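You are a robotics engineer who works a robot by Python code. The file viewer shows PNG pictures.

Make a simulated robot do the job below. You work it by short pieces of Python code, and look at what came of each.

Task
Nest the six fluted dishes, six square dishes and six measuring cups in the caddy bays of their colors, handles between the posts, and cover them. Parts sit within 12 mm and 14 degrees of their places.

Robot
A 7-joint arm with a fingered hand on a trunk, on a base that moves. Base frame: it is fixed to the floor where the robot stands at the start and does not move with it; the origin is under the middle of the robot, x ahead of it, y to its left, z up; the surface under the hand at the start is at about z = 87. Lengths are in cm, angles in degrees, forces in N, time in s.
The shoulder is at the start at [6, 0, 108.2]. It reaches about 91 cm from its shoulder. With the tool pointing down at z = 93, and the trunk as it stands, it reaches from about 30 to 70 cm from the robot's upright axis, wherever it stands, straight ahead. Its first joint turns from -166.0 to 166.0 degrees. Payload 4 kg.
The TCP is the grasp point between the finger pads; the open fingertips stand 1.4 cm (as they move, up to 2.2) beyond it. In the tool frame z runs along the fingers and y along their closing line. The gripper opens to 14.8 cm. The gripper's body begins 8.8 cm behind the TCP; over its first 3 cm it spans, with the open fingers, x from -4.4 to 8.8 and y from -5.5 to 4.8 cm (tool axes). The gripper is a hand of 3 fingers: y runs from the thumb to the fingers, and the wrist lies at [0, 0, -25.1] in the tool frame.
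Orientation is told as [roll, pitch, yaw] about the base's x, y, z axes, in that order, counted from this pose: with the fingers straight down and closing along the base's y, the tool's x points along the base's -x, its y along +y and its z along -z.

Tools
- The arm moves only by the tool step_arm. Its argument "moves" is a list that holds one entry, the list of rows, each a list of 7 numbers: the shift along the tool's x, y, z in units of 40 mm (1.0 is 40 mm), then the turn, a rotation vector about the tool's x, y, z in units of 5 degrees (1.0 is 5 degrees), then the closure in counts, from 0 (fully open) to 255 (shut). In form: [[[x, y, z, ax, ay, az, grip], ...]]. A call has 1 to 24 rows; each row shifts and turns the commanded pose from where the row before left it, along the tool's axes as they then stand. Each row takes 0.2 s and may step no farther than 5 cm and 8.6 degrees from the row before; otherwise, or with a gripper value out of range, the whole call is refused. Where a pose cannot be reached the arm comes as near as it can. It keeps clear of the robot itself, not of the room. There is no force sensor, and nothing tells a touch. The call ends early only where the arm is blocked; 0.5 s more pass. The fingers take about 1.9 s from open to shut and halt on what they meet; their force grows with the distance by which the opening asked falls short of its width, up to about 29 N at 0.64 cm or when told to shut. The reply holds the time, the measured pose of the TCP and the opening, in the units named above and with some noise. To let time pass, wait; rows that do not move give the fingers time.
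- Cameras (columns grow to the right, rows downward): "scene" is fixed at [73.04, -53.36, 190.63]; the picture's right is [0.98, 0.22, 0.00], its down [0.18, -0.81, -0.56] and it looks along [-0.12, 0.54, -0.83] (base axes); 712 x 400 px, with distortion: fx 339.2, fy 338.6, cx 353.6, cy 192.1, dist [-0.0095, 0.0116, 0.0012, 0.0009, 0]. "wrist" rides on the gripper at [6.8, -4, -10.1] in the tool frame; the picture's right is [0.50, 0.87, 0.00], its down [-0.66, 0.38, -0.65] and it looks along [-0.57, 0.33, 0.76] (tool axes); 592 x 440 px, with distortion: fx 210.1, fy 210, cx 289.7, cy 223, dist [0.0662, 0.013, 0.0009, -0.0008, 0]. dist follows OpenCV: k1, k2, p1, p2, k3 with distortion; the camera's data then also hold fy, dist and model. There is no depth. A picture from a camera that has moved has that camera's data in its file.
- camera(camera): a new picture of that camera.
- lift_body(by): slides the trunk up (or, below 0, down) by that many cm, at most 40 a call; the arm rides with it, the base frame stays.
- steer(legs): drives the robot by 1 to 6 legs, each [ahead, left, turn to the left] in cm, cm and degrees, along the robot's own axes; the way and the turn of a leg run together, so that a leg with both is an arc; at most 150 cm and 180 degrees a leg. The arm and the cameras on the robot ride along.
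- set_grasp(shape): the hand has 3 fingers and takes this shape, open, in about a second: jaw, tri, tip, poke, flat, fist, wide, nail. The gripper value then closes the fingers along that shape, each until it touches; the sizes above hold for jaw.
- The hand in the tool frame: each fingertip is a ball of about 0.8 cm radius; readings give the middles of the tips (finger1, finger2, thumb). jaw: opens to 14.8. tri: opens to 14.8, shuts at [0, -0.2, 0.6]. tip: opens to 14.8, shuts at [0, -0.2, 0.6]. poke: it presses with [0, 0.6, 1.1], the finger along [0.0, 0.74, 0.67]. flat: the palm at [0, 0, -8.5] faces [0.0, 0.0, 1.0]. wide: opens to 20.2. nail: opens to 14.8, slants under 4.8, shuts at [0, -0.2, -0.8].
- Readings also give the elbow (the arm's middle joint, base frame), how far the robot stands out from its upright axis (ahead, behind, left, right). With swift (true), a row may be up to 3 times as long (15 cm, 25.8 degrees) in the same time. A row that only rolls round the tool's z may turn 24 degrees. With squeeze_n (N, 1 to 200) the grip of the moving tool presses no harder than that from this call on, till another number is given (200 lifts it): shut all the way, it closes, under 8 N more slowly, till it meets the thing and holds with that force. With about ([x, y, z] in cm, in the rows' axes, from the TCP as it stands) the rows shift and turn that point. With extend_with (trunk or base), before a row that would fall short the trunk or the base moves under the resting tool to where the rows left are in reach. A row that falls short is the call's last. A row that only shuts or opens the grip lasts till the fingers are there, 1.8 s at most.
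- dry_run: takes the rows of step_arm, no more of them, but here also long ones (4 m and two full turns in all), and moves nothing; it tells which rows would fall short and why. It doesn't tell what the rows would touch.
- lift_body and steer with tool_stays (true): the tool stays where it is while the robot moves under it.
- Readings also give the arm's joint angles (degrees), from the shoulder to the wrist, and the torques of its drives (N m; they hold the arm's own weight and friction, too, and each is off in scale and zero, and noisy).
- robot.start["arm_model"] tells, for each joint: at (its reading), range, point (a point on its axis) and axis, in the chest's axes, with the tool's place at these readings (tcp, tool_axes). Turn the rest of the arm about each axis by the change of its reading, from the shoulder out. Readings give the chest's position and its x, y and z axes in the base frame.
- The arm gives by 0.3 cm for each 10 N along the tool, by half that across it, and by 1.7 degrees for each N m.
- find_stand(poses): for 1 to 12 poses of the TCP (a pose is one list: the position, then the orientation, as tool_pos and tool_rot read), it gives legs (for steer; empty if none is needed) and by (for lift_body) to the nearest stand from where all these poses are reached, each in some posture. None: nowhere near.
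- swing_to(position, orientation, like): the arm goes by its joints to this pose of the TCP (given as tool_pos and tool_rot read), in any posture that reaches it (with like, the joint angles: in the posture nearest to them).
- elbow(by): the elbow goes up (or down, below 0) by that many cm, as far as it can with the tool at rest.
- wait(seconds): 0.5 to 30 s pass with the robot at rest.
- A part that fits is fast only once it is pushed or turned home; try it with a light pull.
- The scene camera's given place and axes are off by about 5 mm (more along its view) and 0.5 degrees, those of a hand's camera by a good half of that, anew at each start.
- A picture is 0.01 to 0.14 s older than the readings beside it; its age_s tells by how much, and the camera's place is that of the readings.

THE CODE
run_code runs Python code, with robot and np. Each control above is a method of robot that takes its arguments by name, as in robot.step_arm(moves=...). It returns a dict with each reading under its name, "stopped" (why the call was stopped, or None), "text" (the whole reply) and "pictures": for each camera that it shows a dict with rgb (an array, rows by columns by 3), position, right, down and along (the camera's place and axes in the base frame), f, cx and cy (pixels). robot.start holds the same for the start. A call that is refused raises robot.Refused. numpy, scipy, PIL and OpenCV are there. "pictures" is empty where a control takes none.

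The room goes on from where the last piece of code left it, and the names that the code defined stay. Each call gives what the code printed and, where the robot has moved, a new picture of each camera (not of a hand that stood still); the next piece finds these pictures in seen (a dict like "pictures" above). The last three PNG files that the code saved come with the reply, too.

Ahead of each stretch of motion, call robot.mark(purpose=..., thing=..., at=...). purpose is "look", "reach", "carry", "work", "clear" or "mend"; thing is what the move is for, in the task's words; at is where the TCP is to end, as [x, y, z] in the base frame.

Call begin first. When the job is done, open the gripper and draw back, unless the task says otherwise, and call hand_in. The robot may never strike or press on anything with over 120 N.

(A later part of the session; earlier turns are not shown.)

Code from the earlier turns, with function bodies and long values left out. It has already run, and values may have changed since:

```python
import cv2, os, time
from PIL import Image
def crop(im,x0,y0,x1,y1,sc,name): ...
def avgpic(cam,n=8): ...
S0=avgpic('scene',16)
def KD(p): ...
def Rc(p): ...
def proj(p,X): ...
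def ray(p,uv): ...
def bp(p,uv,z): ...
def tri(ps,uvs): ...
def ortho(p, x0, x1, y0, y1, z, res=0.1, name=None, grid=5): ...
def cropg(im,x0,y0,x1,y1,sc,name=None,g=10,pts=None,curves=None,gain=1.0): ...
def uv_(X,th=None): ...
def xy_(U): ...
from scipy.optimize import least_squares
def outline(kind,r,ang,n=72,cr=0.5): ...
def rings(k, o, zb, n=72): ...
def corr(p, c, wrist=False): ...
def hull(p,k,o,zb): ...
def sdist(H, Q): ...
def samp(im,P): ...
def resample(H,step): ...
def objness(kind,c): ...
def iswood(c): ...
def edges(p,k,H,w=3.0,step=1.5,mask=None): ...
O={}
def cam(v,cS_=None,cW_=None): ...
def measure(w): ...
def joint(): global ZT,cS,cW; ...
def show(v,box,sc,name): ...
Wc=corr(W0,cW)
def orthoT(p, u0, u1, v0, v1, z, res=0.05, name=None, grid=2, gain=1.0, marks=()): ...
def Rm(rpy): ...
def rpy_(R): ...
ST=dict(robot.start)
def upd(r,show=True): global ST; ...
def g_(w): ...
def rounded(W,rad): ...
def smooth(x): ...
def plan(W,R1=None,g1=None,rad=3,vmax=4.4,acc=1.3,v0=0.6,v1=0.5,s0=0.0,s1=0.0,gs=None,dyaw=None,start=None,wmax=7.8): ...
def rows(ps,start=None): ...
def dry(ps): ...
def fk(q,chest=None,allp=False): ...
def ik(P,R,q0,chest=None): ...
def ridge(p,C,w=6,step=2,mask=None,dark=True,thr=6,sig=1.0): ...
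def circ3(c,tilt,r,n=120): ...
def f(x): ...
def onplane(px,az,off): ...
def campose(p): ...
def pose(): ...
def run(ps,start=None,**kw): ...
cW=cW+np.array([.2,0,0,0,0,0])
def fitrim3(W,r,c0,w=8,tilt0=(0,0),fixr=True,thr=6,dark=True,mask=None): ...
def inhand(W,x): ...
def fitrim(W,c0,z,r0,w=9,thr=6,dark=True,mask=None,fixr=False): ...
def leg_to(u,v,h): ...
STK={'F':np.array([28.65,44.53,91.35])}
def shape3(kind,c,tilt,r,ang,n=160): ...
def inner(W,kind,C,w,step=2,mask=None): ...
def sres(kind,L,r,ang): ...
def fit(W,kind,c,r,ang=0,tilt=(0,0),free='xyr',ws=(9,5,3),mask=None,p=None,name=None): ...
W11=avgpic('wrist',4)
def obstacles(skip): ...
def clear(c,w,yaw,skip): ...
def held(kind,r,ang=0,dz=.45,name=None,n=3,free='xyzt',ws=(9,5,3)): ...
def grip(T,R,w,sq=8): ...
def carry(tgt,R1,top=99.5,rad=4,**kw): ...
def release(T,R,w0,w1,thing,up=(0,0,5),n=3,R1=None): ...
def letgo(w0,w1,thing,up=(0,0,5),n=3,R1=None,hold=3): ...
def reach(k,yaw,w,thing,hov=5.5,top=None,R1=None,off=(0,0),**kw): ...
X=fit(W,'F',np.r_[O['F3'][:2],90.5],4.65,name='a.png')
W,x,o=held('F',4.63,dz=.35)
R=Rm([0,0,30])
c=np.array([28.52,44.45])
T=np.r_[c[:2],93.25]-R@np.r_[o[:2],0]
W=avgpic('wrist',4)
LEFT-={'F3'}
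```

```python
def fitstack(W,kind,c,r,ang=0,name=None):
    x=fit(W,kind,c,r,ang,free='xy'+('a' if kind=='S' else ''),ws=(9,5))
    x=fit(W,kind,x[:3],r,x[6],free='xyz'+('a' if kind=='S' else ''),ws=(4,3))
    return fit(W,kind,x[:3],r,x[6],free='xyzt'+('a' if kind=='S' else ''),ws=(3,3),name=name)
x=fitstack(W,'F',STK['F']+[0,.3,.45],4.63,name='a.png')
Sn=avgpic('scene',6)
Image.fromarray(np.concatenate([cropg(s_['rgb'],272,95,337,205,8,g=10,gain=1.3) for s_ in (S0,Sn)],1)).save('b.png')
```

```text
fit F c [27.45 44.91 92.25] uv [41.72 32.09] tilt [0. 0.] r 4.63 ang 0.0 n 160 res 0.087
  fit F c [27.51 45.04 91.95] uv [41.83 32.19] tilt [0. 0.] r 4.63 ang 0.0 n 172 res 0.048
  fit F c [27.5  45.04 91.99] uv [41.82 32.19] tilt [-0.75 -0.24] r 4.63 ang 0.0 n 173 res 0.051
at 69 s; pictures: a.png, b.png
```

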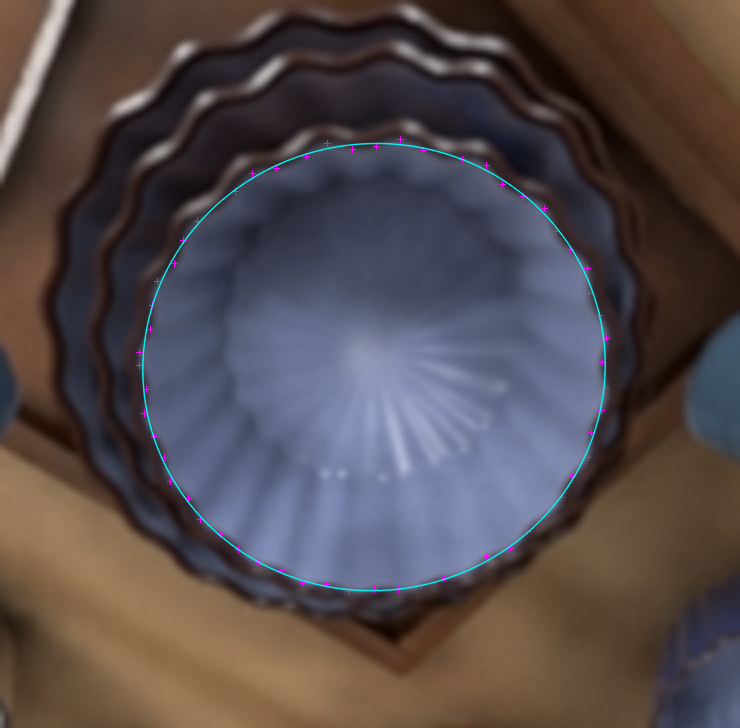

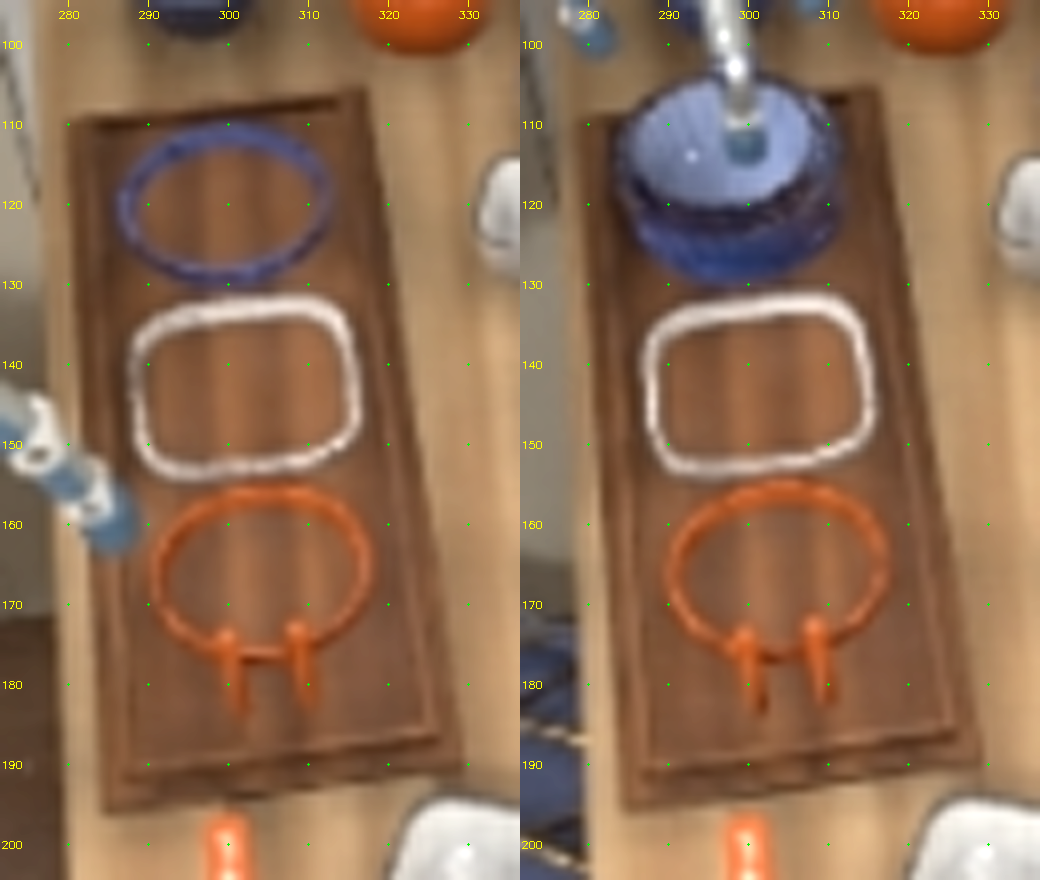

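```python
W12=W; W12c=corr(W12,cW)
def fitline(W,c,r,kind='F',ang=0,free='xyz',ws=(3,2.5,2),mask=None):
    p=corr(W,cW); x=np.r_[c,r,ang].astype(float); idx=[i for i,l in enumerate('xyzra') if l in free]
    for w in ws:
        E=ridge(W,proj(p,shape3(kind,x[:3],(0,0),x[3],x[4])),w,thr=2,sig=.7,mask=mask)
        def f(y):
            xx=x.copy(); xx[idx]=y; return sres(kind,bp(p,E,xx[2])-xx[:3],xx[3],xx[4])
        s=least_squares(f,x[idx],loss='cauchy',f_scale=.08); x[idx]=s.x
    print('  line',x[:3],'uv',uv_(x[:2]),'r %.2f n %d res %.3f'%(x[3],len(E),np.median(np.abs(s.fun)))); return x
cs=[]
for c,r in [([28.1,44.55,91.35],6.0),([27.8,44.8,91.65],5.39),([27.5,45.04,91.97],4.77)]:
    x=fitline(W12,c,r); cs.append(proj(W12c,shape3('F',x[:3],(0,0),r,0)))
cropg(W12['rgb'],190,40,390,240,5,'a.png',g=0,curves=cs,gain=1.5)
orthoT(W12c,31,54,12,43,88.4,0.025,'b.png',gain=1.5,grid=1)
orthoT(corr(W11,cW),31,54,12,43,88.4,0.025,'c.png',gain=1.5,grid=1)
```

```text
line [27.93 44.74 91.19] uv [42.11 31.76] r 6.00 n 192 res 0.053
  line [27.41 44.82 91.58] uv [41.65 32.02] r 5.39 n 164 res 0.061
  line [27.44 45.12 92.33] uv [41.79 32.29] r 4.77 n 92 res 0.068
at 69 s; pictures: a.png, b.png, c.png
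```

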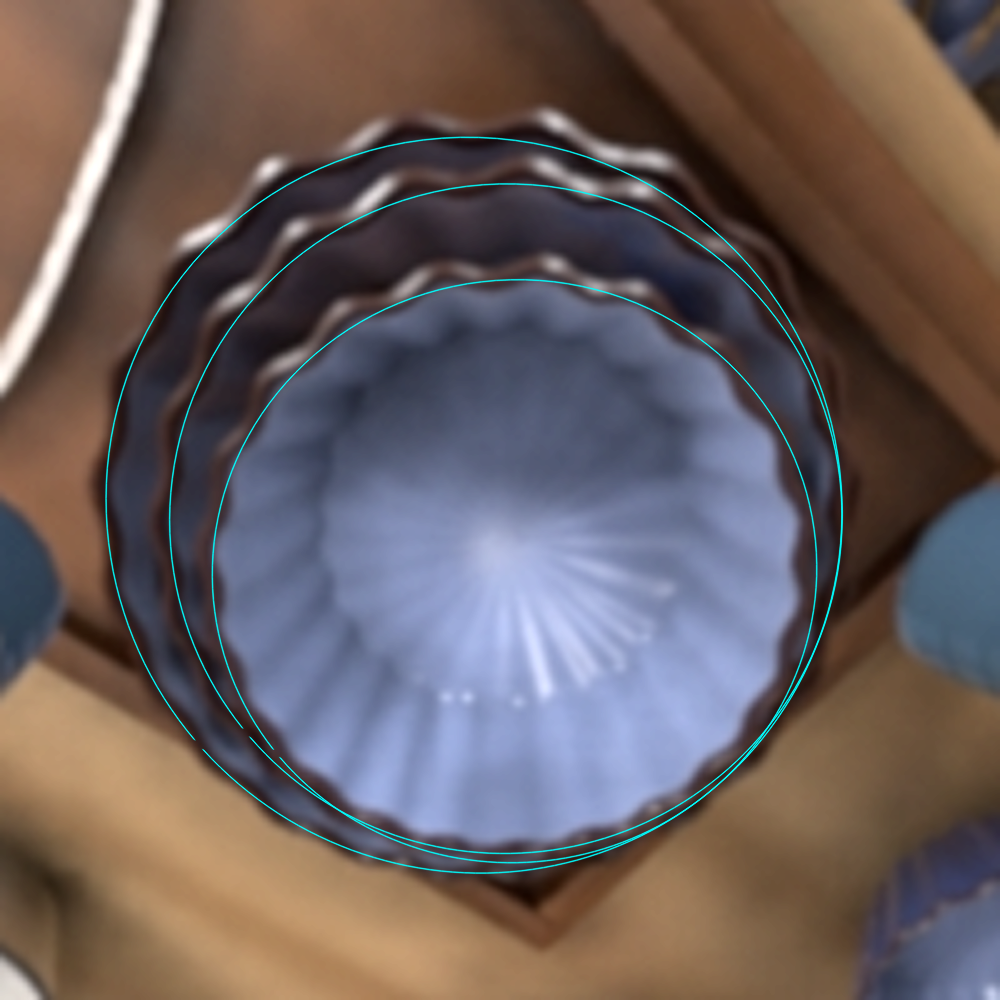

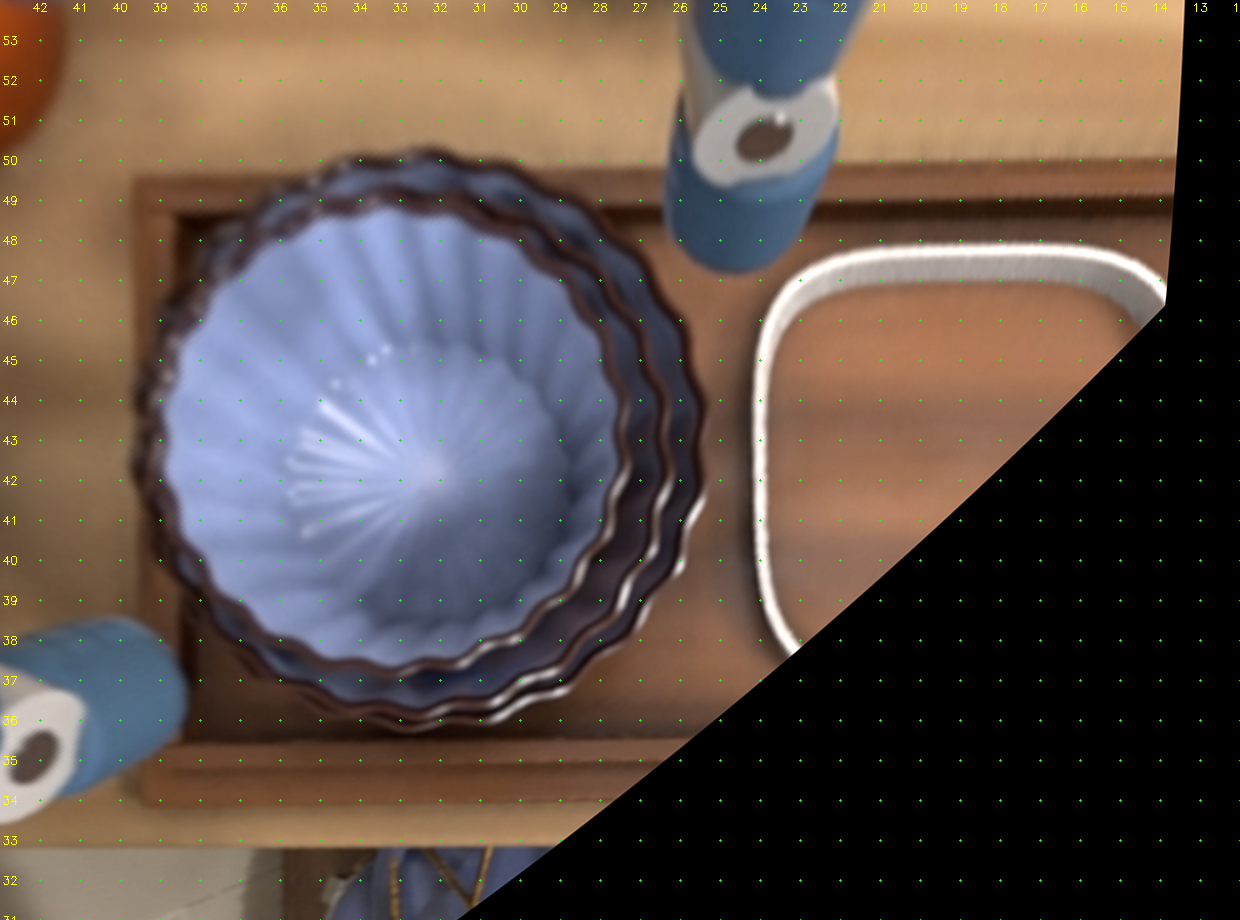

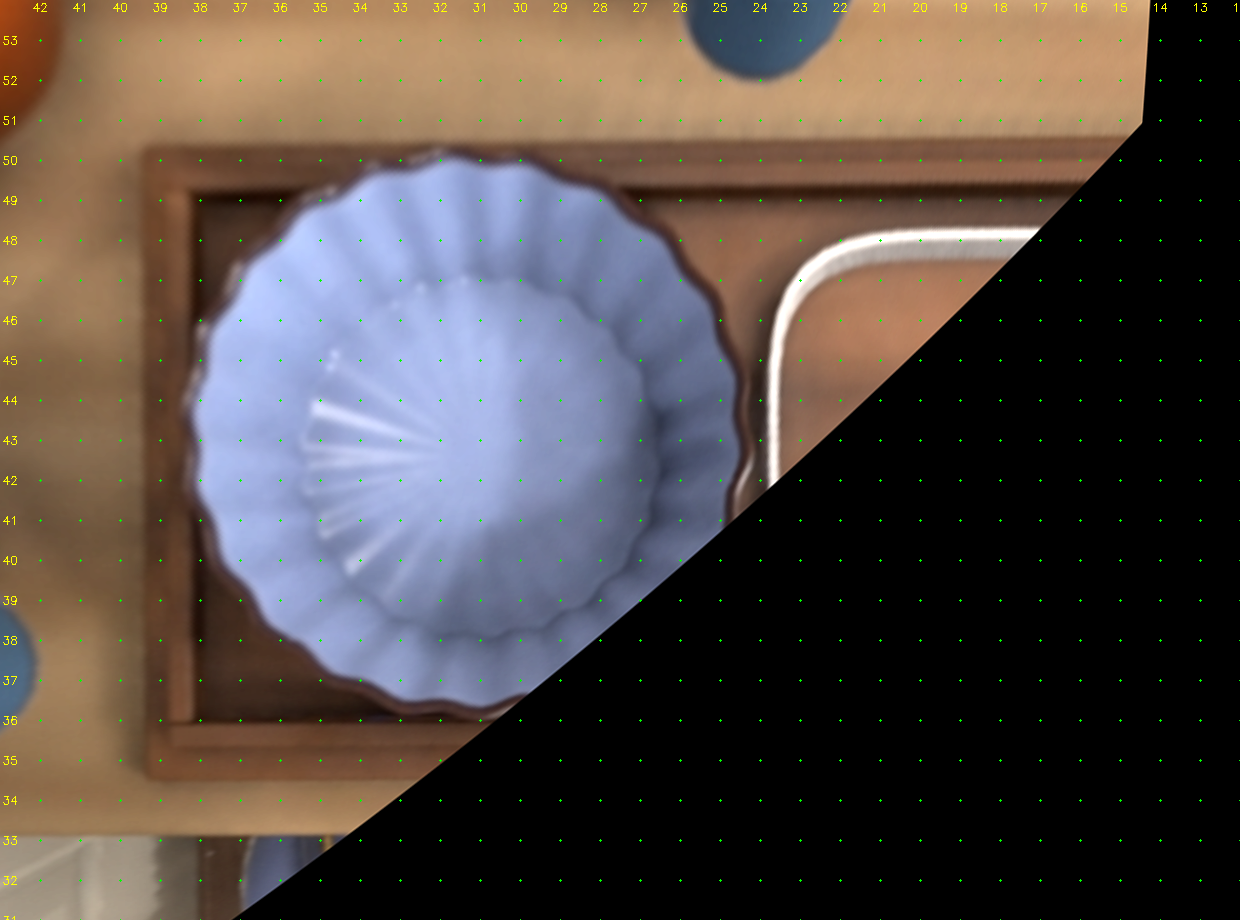

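```python
STK['F']=np.array([27.65,45.0,91.97]); BAY={'F':xy_([42.27,31.3])}
W=reach('F4',35,10.0,'fourth fluted dish',top=98.2)
X=fit(W,'F',np.r_[O['F4'][:2],90.42],4.02,name='a.png')
```

```text
t 71.4 pos [22.48, 60.53, 95.88] uv [42.68 48.45] rot [0.4, 0.0, 35.2] w 9.98 stop None 
  tips [[5.02, 2.89, 0.61], [-4.98, 2.86, 0.63], [0.01, -5.82, 0.64]] q [-73.5, 17.2, -69.0, 127.5, 22.1, 48.4, -104.3] base [-7.33, 35.0, 30.7] trunk [-51.8, 7.2]
  cam pose [22.41 60.63 95.86] [ 0.19  0.06 35.22] err [ 0.21  0.09 -0.02] g 83
  fit F c [21.8  60.56 90.42] uv [42.06 48.73] tilt [0. 0.] r 4.00 ang 0.0 n 156 res 0.048
at 71 s; pictures: scene, wrist, a.png
```

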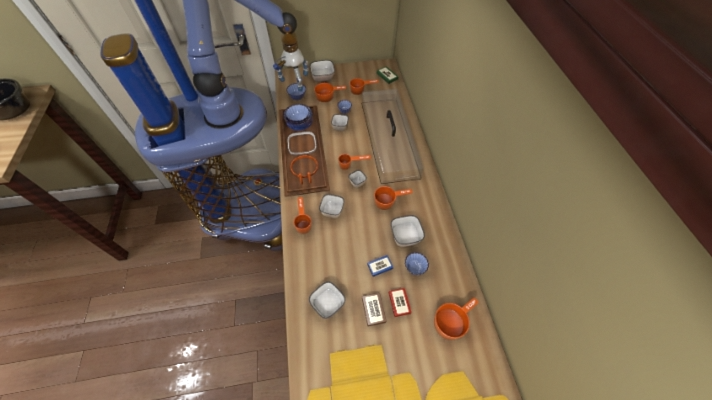

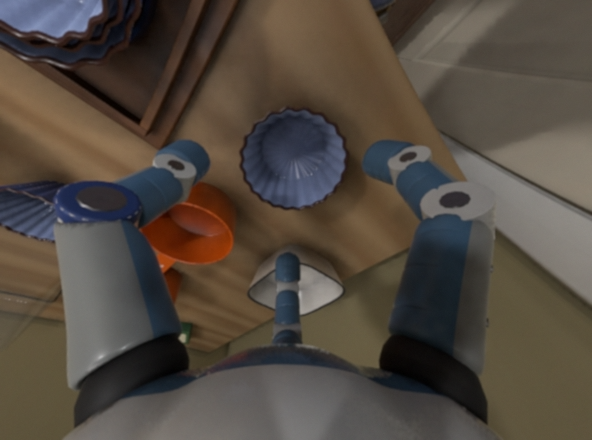

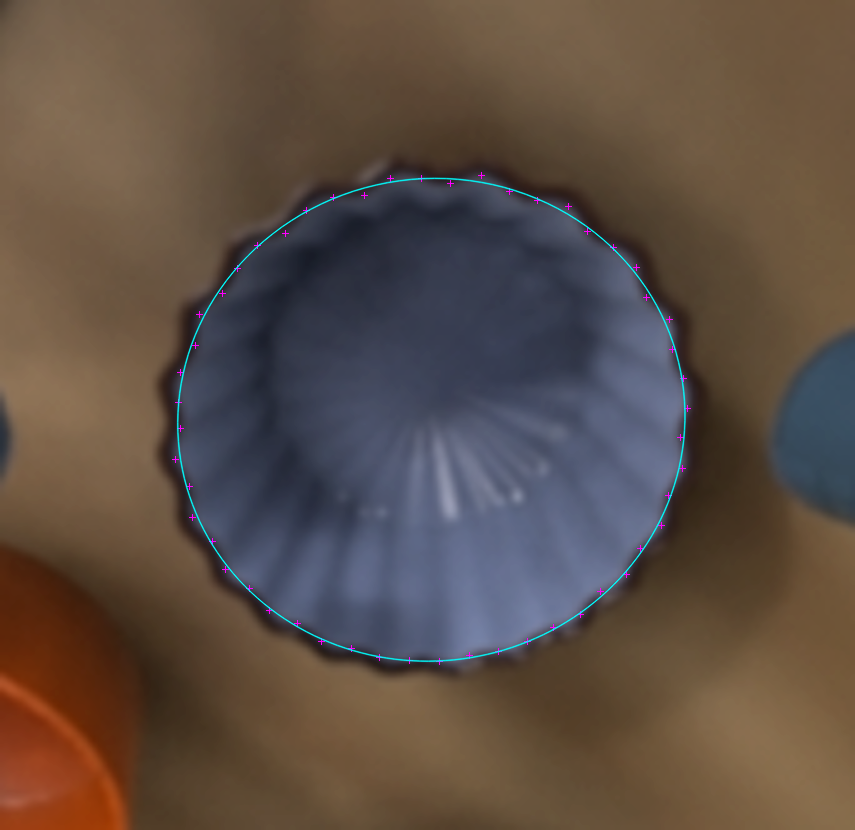

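```python
R=Rm([0,0,35]); T=np.r_[X[:2],90.17]+R@[0.05,0.1,0]
grip(T,R,7.15,sq=6)
W,x,o=held('F',4.01,name='a.png')
```

```text
t 73.7 pos [21.68, 60.54, 90.26] uv [41.94 48.75] rot [-0.2, -0.3, 34.8] w 7.4 stop None 
  tips [[3.88, 2.24, 0.59], [-3.91, 2.25, 0.63], [0.0, -4.37, 0.6]] q [-65.1, 24.1, -59.0, 132.1, 33.0, 39.5, -112.2] base [-7.33, 35.0, 30.7] trunk [-51.8, 7.2]
  cam pose [21.66 60.71 90.37] [-0.32 -0.23 34.77] err [-0.04  0.1   0.2 ] g 132
  fit F c [21.64 60.8  90.67] uv [41.99 49.  ] tilt [-0.35 -0.67] r 4.01 ang 0.0 n 181 res 0.049
  in hand [-0.04  0.08 -0.3 ] [0.11 0.35] tips r [4.48, 4.51, 4.37]
at 74 s; pictures: scene, wrist, a.png
```

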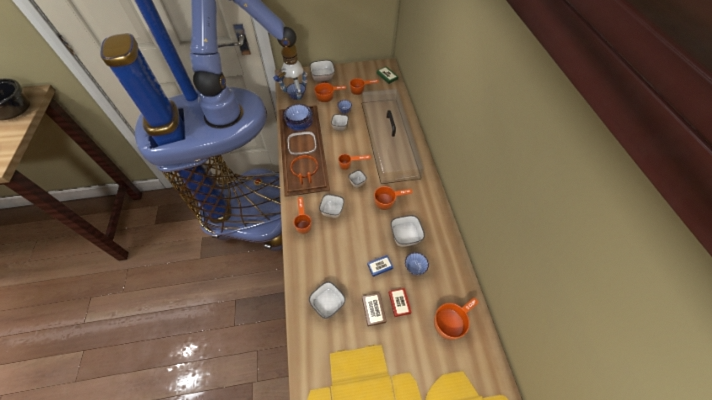

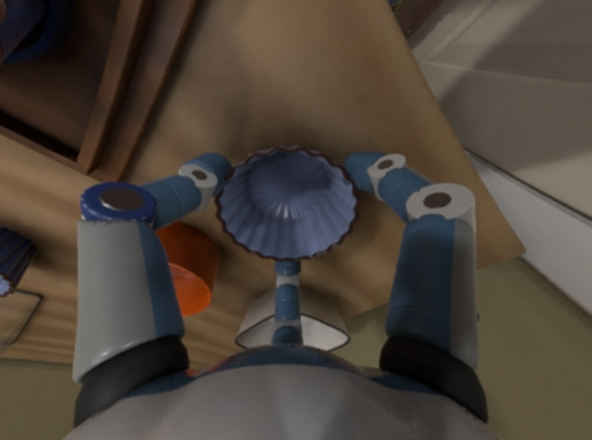

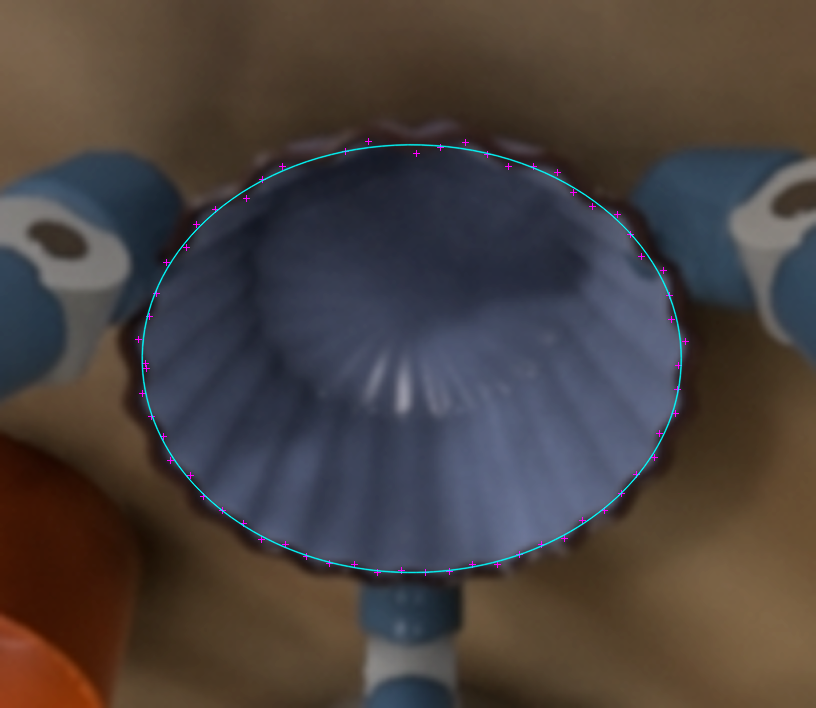

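```python
c=STK['F']
robot.mark(purpose='carry',thing='fourth fluted dish',at=[float(c[0]),float(c[1]),94.0])
carry([c[0]+.2,c[1]-.3,97.0],Rm([0,0,30]),top=99)
W,x,o=held('F',4.01,dz=.3)
def nearmask(W,kind,x,grow=0.45):
    m=np.zeros((440,592),np.uint8); C=proj(corr(W,cW),shape3(kind,x[:3],x[3:5],x[5]+grow,x[6]))
    cv2.fillPoly(m,[C.astype(np.int32)],1); return m
m=nearmask(W,'F',x)
xs=fit(W,'F',STK['F'],4.63,free='xy',ws=(5,3,3),mask=m,name='a.png')
```

```text
t 76.3 pos [27.86, 44.48, 96.94] uv [41.95 31.54] rot [0.3, 0.0, 30.4] w 7.37 stop None 
  tips [[3.83, 2.31, 0.59], [-4.09, 2.3, 0.54], [0.0, -4.37, 0.6]] q [-90.0, -6.6, -105.6, 131.8, -8.5, 46.7, -99.6] base [-7.33, 35.0, 30.7] trunk [-51.8, 7.2]
  cam pose [27.8  44.36 96.85] [-0.02 -0.02 30.38] err [-0.05 -0.34 -0.15] g 132
  fit F c [27.82 44.48 97.19] uv [41.91 31.56] tilt [-0.48 -0.35] r 4.01 ang 0.0 n 165 res 0.049
  in hand [-0.08  0.1  -0.34] [0.04 0.57] tips r [4.47, 4.69, 4.37]
  fit F c [27.63 44.93 91.97] uv [41.89 32.04] tilt [0. 0.] r 4.63 ang 0.0 n 58 res 0.047
at 76 s; pictures: scene, wrist, a.png
```

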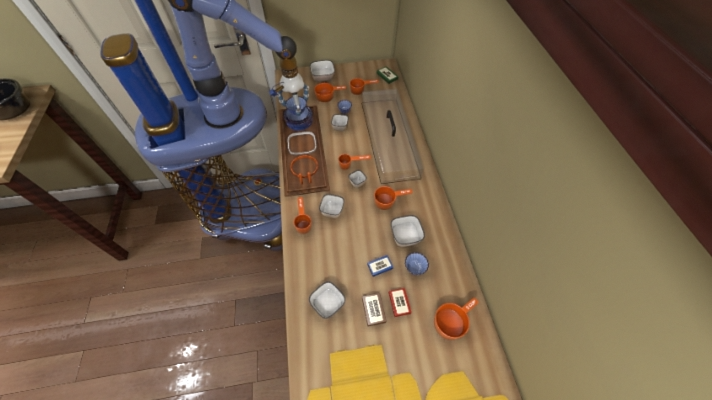

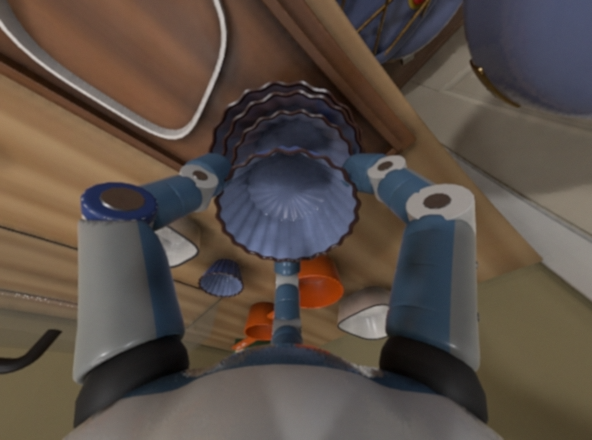

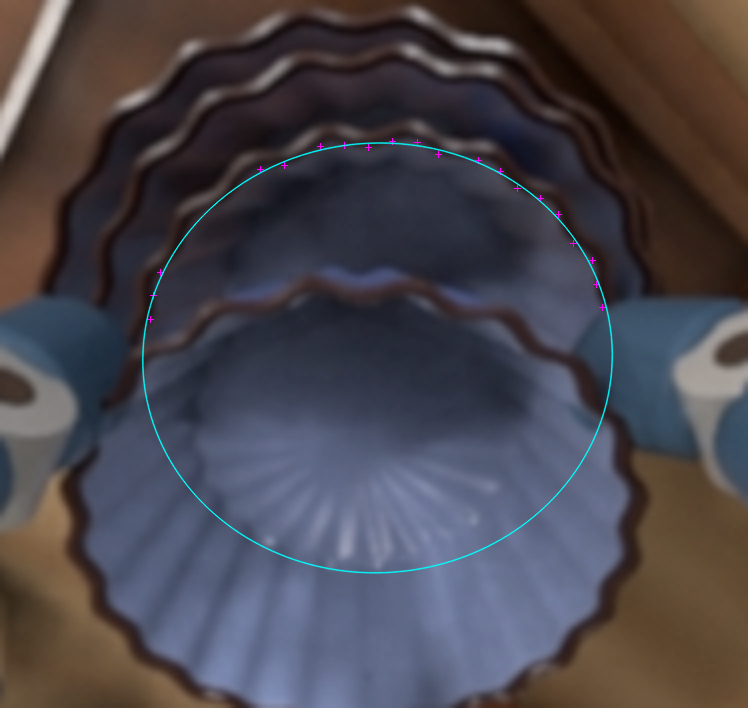

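```python
R=Rm([0,0,30]); c=xy_([42.04,31.67])
T=np.r_[c[:2],93.95]-R@np.r_[o[:2],0]
release(T,R,7.15,9.4,'fourth fluted dish',up=(0.3,-0.3,4.5))
W=avgpic('wrist',4); x=fitstack(W,'F',np.r_[c,92.3],4.0,name='a.png')
LEFT-={'F4'}
orthoT(corr(W,cW),31,54,12,43,88.4,0.025,'b.png',gain=1.5,grid=1)
```

```text
t 77.4 pos [27.98, 44.67, 94.13] uv [42.13 31.68] rot [0.2, 0.0, 29.8] w 7.37 stop None 
  tips [[3.83, 2.31, 0.59], [-3.96, 2.32, 0.59], [0.0, -4.37, 0.6]] q [-99.0, -13.9, -112.0, 133.6, -19.0, 42.6, -88.7] base [-7.33, 35.0, 30.7] trunk [-51.8, 7.2]
  cam pose [27.99 44.66 94.  ] [ 0.09 -0.08 29.86] err [0.11 0.15 0.05] g 132
t 80.7 pos [28.32, 44.42, 98.4] uv [42.36 31.32] rot [0.1, -0.1, 29.8] w 9.24 stop None 
  tips [[4.64, 2.74, 0.57], [-4.8, 2.68, 0.6], [-0.06, -5.47, 0.61]] q [-84.3, -5.1, -100.6, 129.8, -6.3, 49.4, -101.5] base [-7.33, 35.0, 30.7] trunk [-51.8, 7.2]
  cam pose [28.32 44.43 98.28] [ 0.01 -0.03 29.83] err [ 0.03  0.07 -0.21] g 93
  fit F c [27.97 44.88 92.3 ] uv [42.2  31.88] tilt [0. 0.] r 4.00 ang 0.0 n 130 res 0.044
  fit F c [27.96 44.85 92.35] uv [42.17 31.85] tilt [0. 0.] r 4.00 ang 0.0 n 139 res 0.045
  fit F c [27.95 44.85 92.37] uv [42.16 31.86] tilt [-0.5  -0.37] r 4.00 ang 0.0 n 139 res 0.048
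at 81 s; pictures: scene, wrist, a.png, b.png
```

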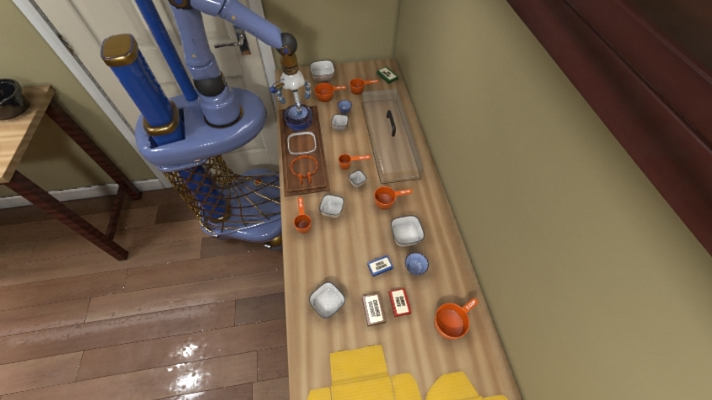

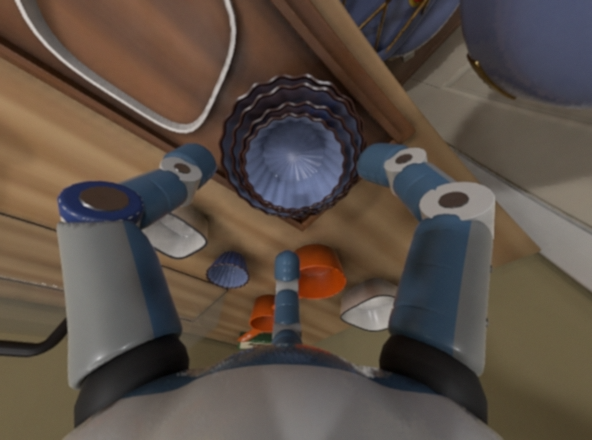

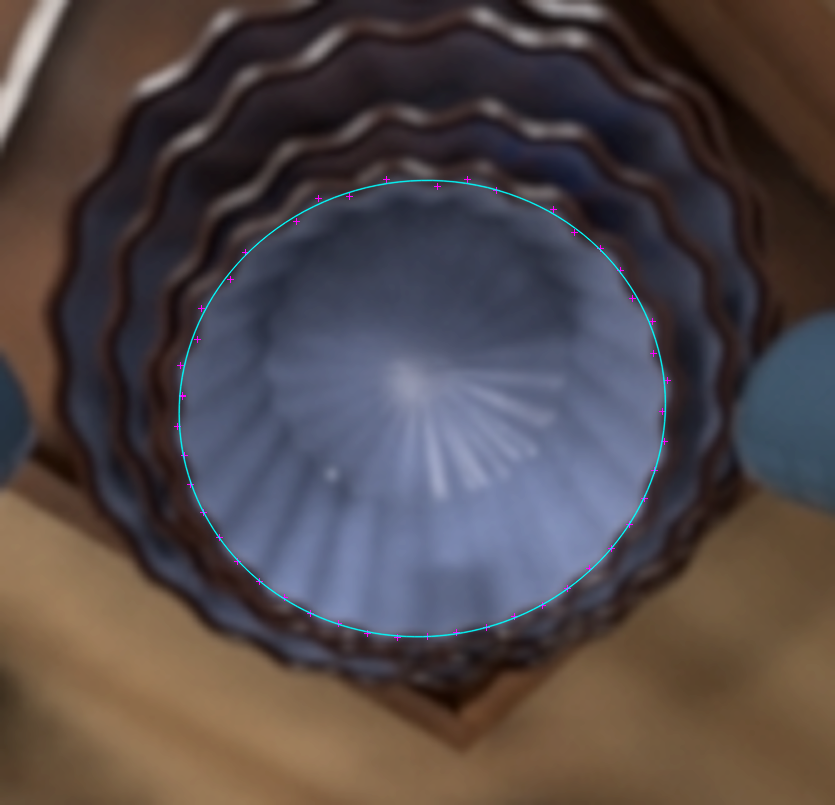

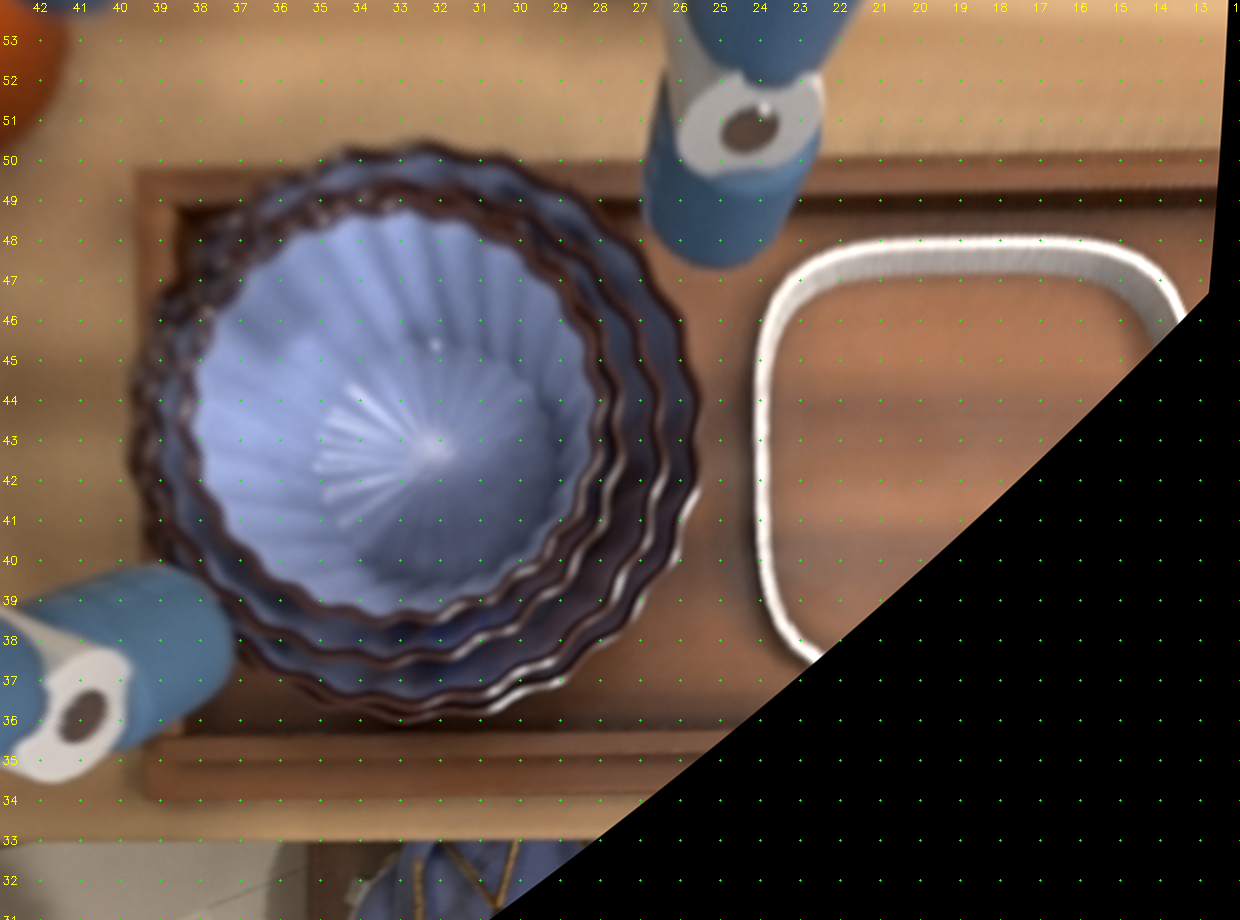

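```python
STK['F']=np.array([27.96,44.85,92.35])
print('leg',uv_(bp(Wc,[(243,60),(252,62),(252,69)],0)))
robot.mark(purpose='reach',thing='fifth fluted dish',at=[84.0,-9.5,90.2])
lg=leg_to(5.8,-28,ST['robot x, y, heading'][2]); print(lg)
r=upd(robot.steer(legs=[lg]))
print(uv_(r['robot x, y, heading'][:2]),r['stands out'])
print([(y,clear(O['F5'],8.8,y,['F5'])) for y in range(-60,70,10)])
```

```text
leg [[ 36.73 -37.81   0.  ]
 [ 36.71 -33.6    0.  ]
 [ 39.28 -33.55   0.  ]]
[-10.566907483205835, -62.41404463014755, 0.0]
t 85.0 pos [51.21, -14.67, 98.24] uv [ 42.55 -32.05] rot [0.1, -0.1, 30.2] w 9.24 stop None 
  tips [[4.64, 2.74, 0.57], [-4.8, 2.68, 0.6], [-0.06, -5.47, 0.61]] q [-84.4, -5.2, -100.7, 129.8, -6.4, 49.4, -101.4] base [15.9, -24.06, 30.8] trunk [-51.8, 7.2]
[  6.22 -28.16] [43.0, 32.1, 33.7, 31.7]
[(-60, (0.7, 'S2')), (-50, (0.4, 'S2')), (-40, (0.2, 'S2')), (-30, (0.2, 'S2')), (-20, (0.4, 'S2')), (-10, (0.8, 'S2')), (0, (1.4, 'S2')), (10, (2.2, 'S2')), (20, (3.1, 'S2')), (30, (2.7, 'S2')), (40, (1.9, 'S2')), (50, (1.2, 'S2')), (60, (0.7, 'S2'))]
at 85 s; pictures: scene, wrist
```

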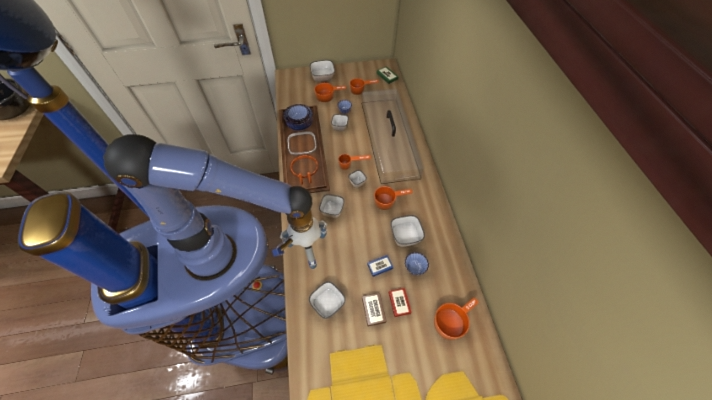

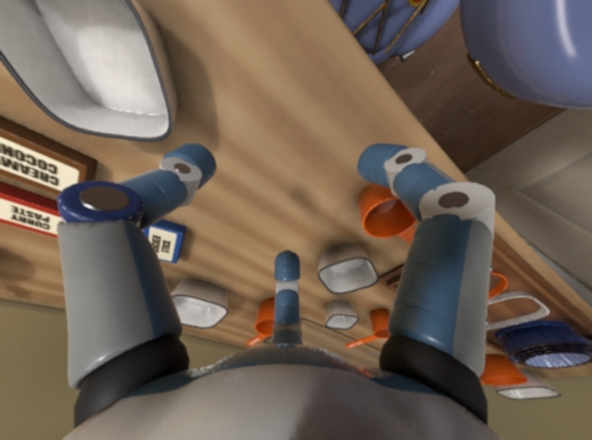

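```python
WB=avgpic('wrist',4); SB=avgpic('scene',6)
W=reach('F5',20,8.8,'fifth fluted dish',top=98.3); WF5=W
X=fit(W,'F',np.r_[O['F5'][:2],90.45],3.4,name='a.png',ws=(12,5,3))
```

```text
t 87.8 pos [83.98, -9.3, 95.64] uv [ 75.07 -38.78] rot [-0.1, -0.1, 20.0] w 8.78 stop None 
  tips [[4.46, 2.62, 0.65], [-4.53, 2.68, 0.62], [-0.06, -5.13, 0.56]] q [-147.6, -69.4, -126.7, 30.7, -48.8, 90.9, -87.4] base [15.88, -24.04, 30.8] trunk [-51.8, 7.2]
  cam pose [83.81 -9.25 95.6 ] [-0.21  0.1  19.86] err [-0.17  0.26 -0.18] g 103
  fit F c [83.54 -9.36 90.45] uv [ 74.64 -38.68] tilt [0. 0.] r 3.38 ang 0.0 n 125 res 0.046
at 88 s; pictures: scene, wrist, a.png
```

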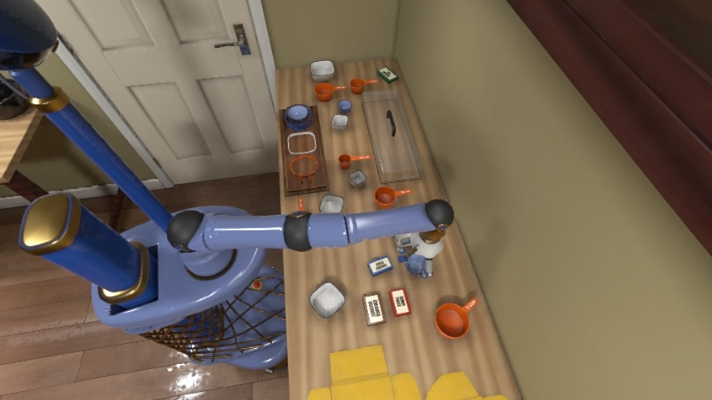

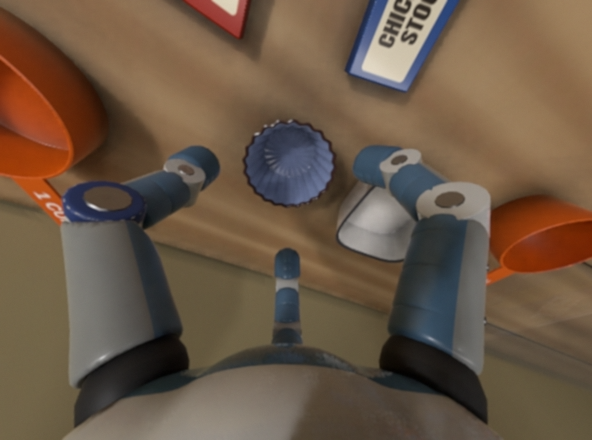

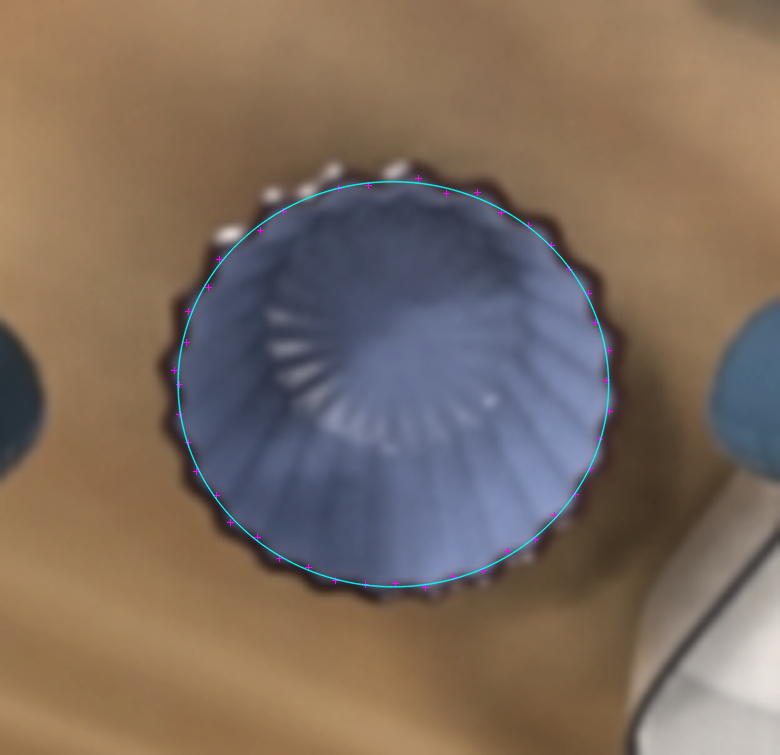

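```python
R=Rm([0,0,20]); T=np.r_[X[:2],90.17]+R@[0.05,0.0,0]
grip(T,R,5.85,sq=6)
W,x,o=held('F',3.38,name='a.png')
```

```text
t 90.0 pos [83.62, -9.46, 90.49] uv [ 74.68 -38.8 ] rot [0.4, 0.0, 20.0] w 6.51 stop None 
  tips [[3.59, 2.0, 0.48], [-3.54, 1.89, 0.52], [-0.01, -4.01, 0.63]] q [-143.6, -71.2, -126.3, 40.2, -49.8, 83.2, -84.0] base [15.89, -24.04, 30.8] trunk [-51.8, 7.2]
  cam pose [83.65 -9.4  90.41] [ 0.19 -0.02 20.02] err [ 0.16 -0.02  0.24] g 154
  fit F c [83.52 -9.45 90.56] uv [ 74.58 -38.75] tilt [-0.32 -0.17] r 3.38 ang 0.0 n 152 res 0.046
  in hand [ 0.15  0.   -0.15] [0.04 0.55] tips r [4.11, 4.01, 4.01]
at 90 s; pictures: scene, wrist, a.png
```

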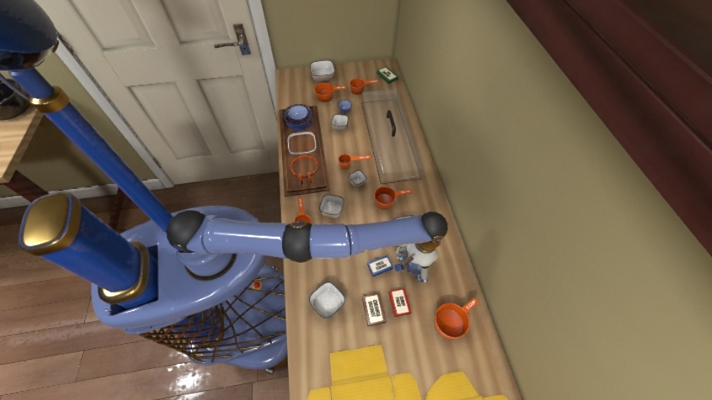

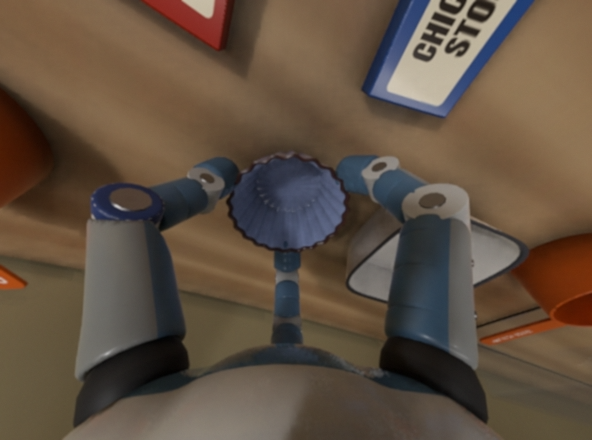

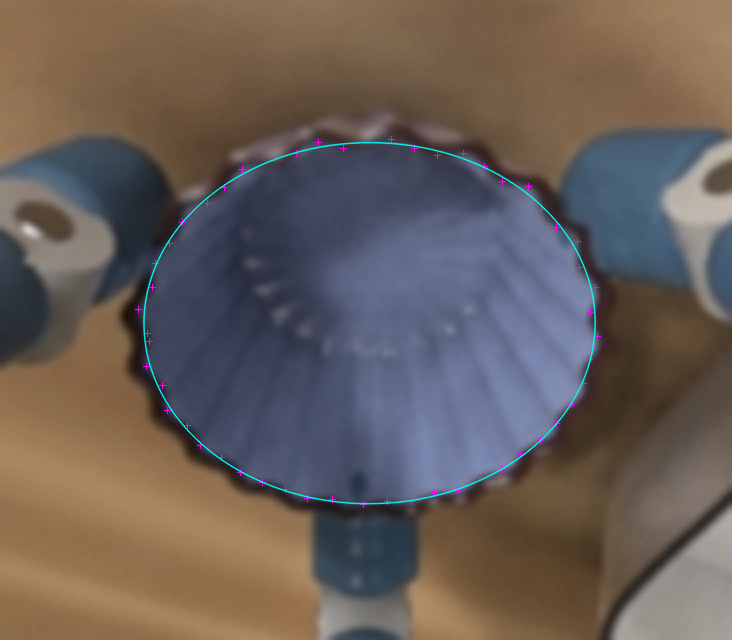

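```python
def at_station(X,u,v):
    # where a world point will lie for the arm after a pure shift of the base to (u,v)
    X=np.array(X,float); b=np.array(ST['robot x, y, heading'][:2]); X[:2]+=b-xy_([u,v]); return X
tg=at_station(np.r_[STK['F'][:2],100],6.0,15); print(tg,uv_(tg))
P,R=pose(); R1=Rm([0,0,30])
nx=[at_station(np.r_[O[k][:2],91],6,15) for k in ('F6','S1')]
for mid,z in ((None,100),([41,-21],104),([39,-21],106),([38,-22],108)):
    Wp=[[P[0],P[1],100]]+([np.r_[xy_(mid),z]] if mid else [])+[tg]
    ps=plan(Wp,R1,rad=4,v0=.35,acc=1.1,s0=3)
    p2=plan([tg-[0,0,5]],R1,start=(tg,R1))[-1:]+[(tg+(nx[0]-tg)*f,R1,0) for f in(.25,.5,.75,1)]+[(nx[0]+(nx[1]-nx[0])*f,R1,0) for f in(.33,.66,1)]
    print(mid,len(ps),dry(ps+p2).split('\n')[0])
```

```text
[ 43.62   4.66 100.  ] [ 42.4  -11.29 100.  ]
None 16 would fall short: row 23, 24 (row 23: joint 1 at its end (1 is at the shoulder); short by 7.9 cm and 0.0 degrees; another posture of the arm reaches the last pose; with extend_with the robot looks for a place from which the rows are in reach)
[41, -21] 17 would fall short: row 23, 24 (row 23: joint 1 at its end (1 is at the shoulder); short by 7.9 cm and 0.0 degrees; another posture of the arm reaches the last pose; with extend_with the robot looks for a place from which the rows are in reach)
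[39, -21] 17 would fall short: row 23, 24 (row 23: joint 1 at its end (1 is at the shoulder); short by 7.8 cm and 0.0 degrees; another posture of the arm reaches the last pose; with extend_with the robot looks for a place from which the rows are in reach)
[38, -22] 18 every row is in reach
at 90 s; pictures: scene, wrist
```

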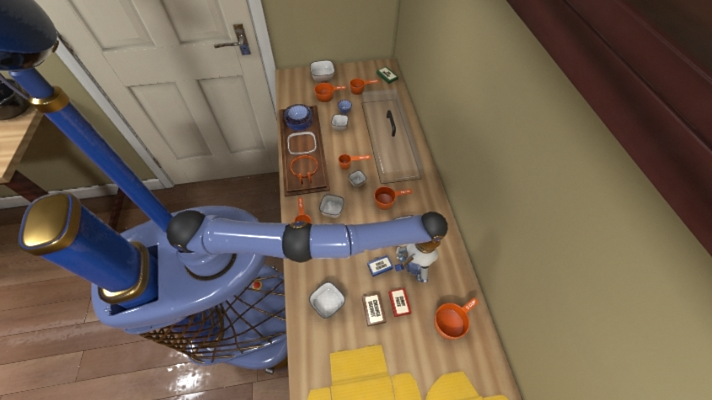

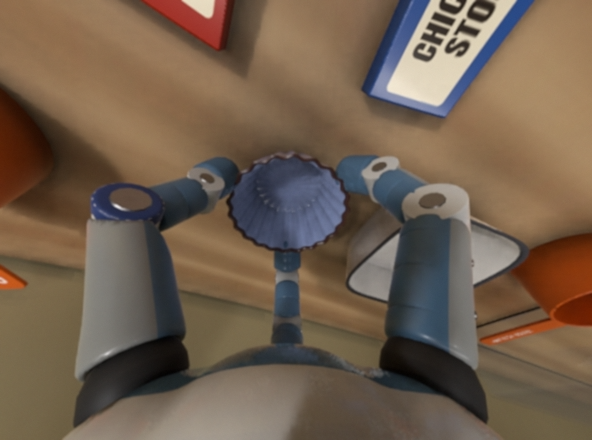

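```python
c=STK['F']
robot.mark(purpose='carry',thing='fifth fluted dish',at=[float(c[0]),float(c[1]),94.35])
ps=plan([[P[0],P[1],100],np.r_[xy_([37.5,-21]),109],tg+[0,0,1]],R1,rad=4,v0=.35,acc=1.1,s0=3)
run(ps)
W,x,o=held('F',3.38,dz=.15)
assert abs(o[2])<1 and np.hypot(*x[3:5])<6
lg=leg_to(6.0,15,ST['robot x, y, heading'][2])
r=upd(robot.steer(legs=[lg])); print(uv_(r['robot x, y, heading'][:2]))
W,x,o=held('F',3.38,dz=.15)
xs=fit(W,'F',STK['F'],4.0,free='xy',ws=(7,4,3),mask=nearmask(W,'F',x),name='a.png')
```

```text
t 94.0 pos [43.53, 4.4, 100.86] uv [ 42.22 -11.49] rot [-0.1, 0.0, 30.0] w 6.44 stop None 
  tips [[3.49, 2.05, 0.51], [-3.54, 1.89, 0.52], [-0.02, -3.85, 0.62]] q [-84.3, 10.1, -72.3, 121.5, 11.6, 56.0, -83.4] base [15.88, -24.04, 30.8] trunk [-51.8, 7.2]
  cam pose [ 43.43   4.49 100.79] [-0.16  0.11 29.98] err [-0.19 -0.17 -0.21] g 154
  fit F c [ 43.28   4.47 101.03] uv [ 42.01 -11.33] tilt [-1.11 -0.31] r 3.38 ang 0.0 n 160 res 0.051
  in hand [ 0.14  0.06 -0.24] [-0.18  0.96] tips r [4.05, 4.01, 3.85]
t 97.1 pos [27.48, 44.91, 101.03] uv [41.75 32.08] rot [0.0, 0.0, 30.0] w 6.37 stop None 
  tips [[3.39, 2.05, 0.62], [-3.46, 2.0, 0.62], [-0.02, -3.85, 0.62]] q [-84.5, 10.0, -72.4, 121.6, 11.4, 55.9, -83.2] base [-0.44, 16.19, 31.0] trunk [-51.7, 7.3]
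[ 5.39 15.27]
  fit F c [ 27.33  45.02 101.14] uv [41.65 32.24] tilt [-1.14 -0.67] r 3.38 ang 0.0 n 138 res 0.046
  in hand [ 0.09  0.05 -0.19] [0.05 1.08] tips r [3.96, 4.0, 3.85]
  fit F c [27.93 44.81 92.35] uv [42.14 31.82] tilt [0. 0.] r 4.00 ang 0.0 n 77 res 0.041
at 97 s; pictures: scene, wrist, a.png
```

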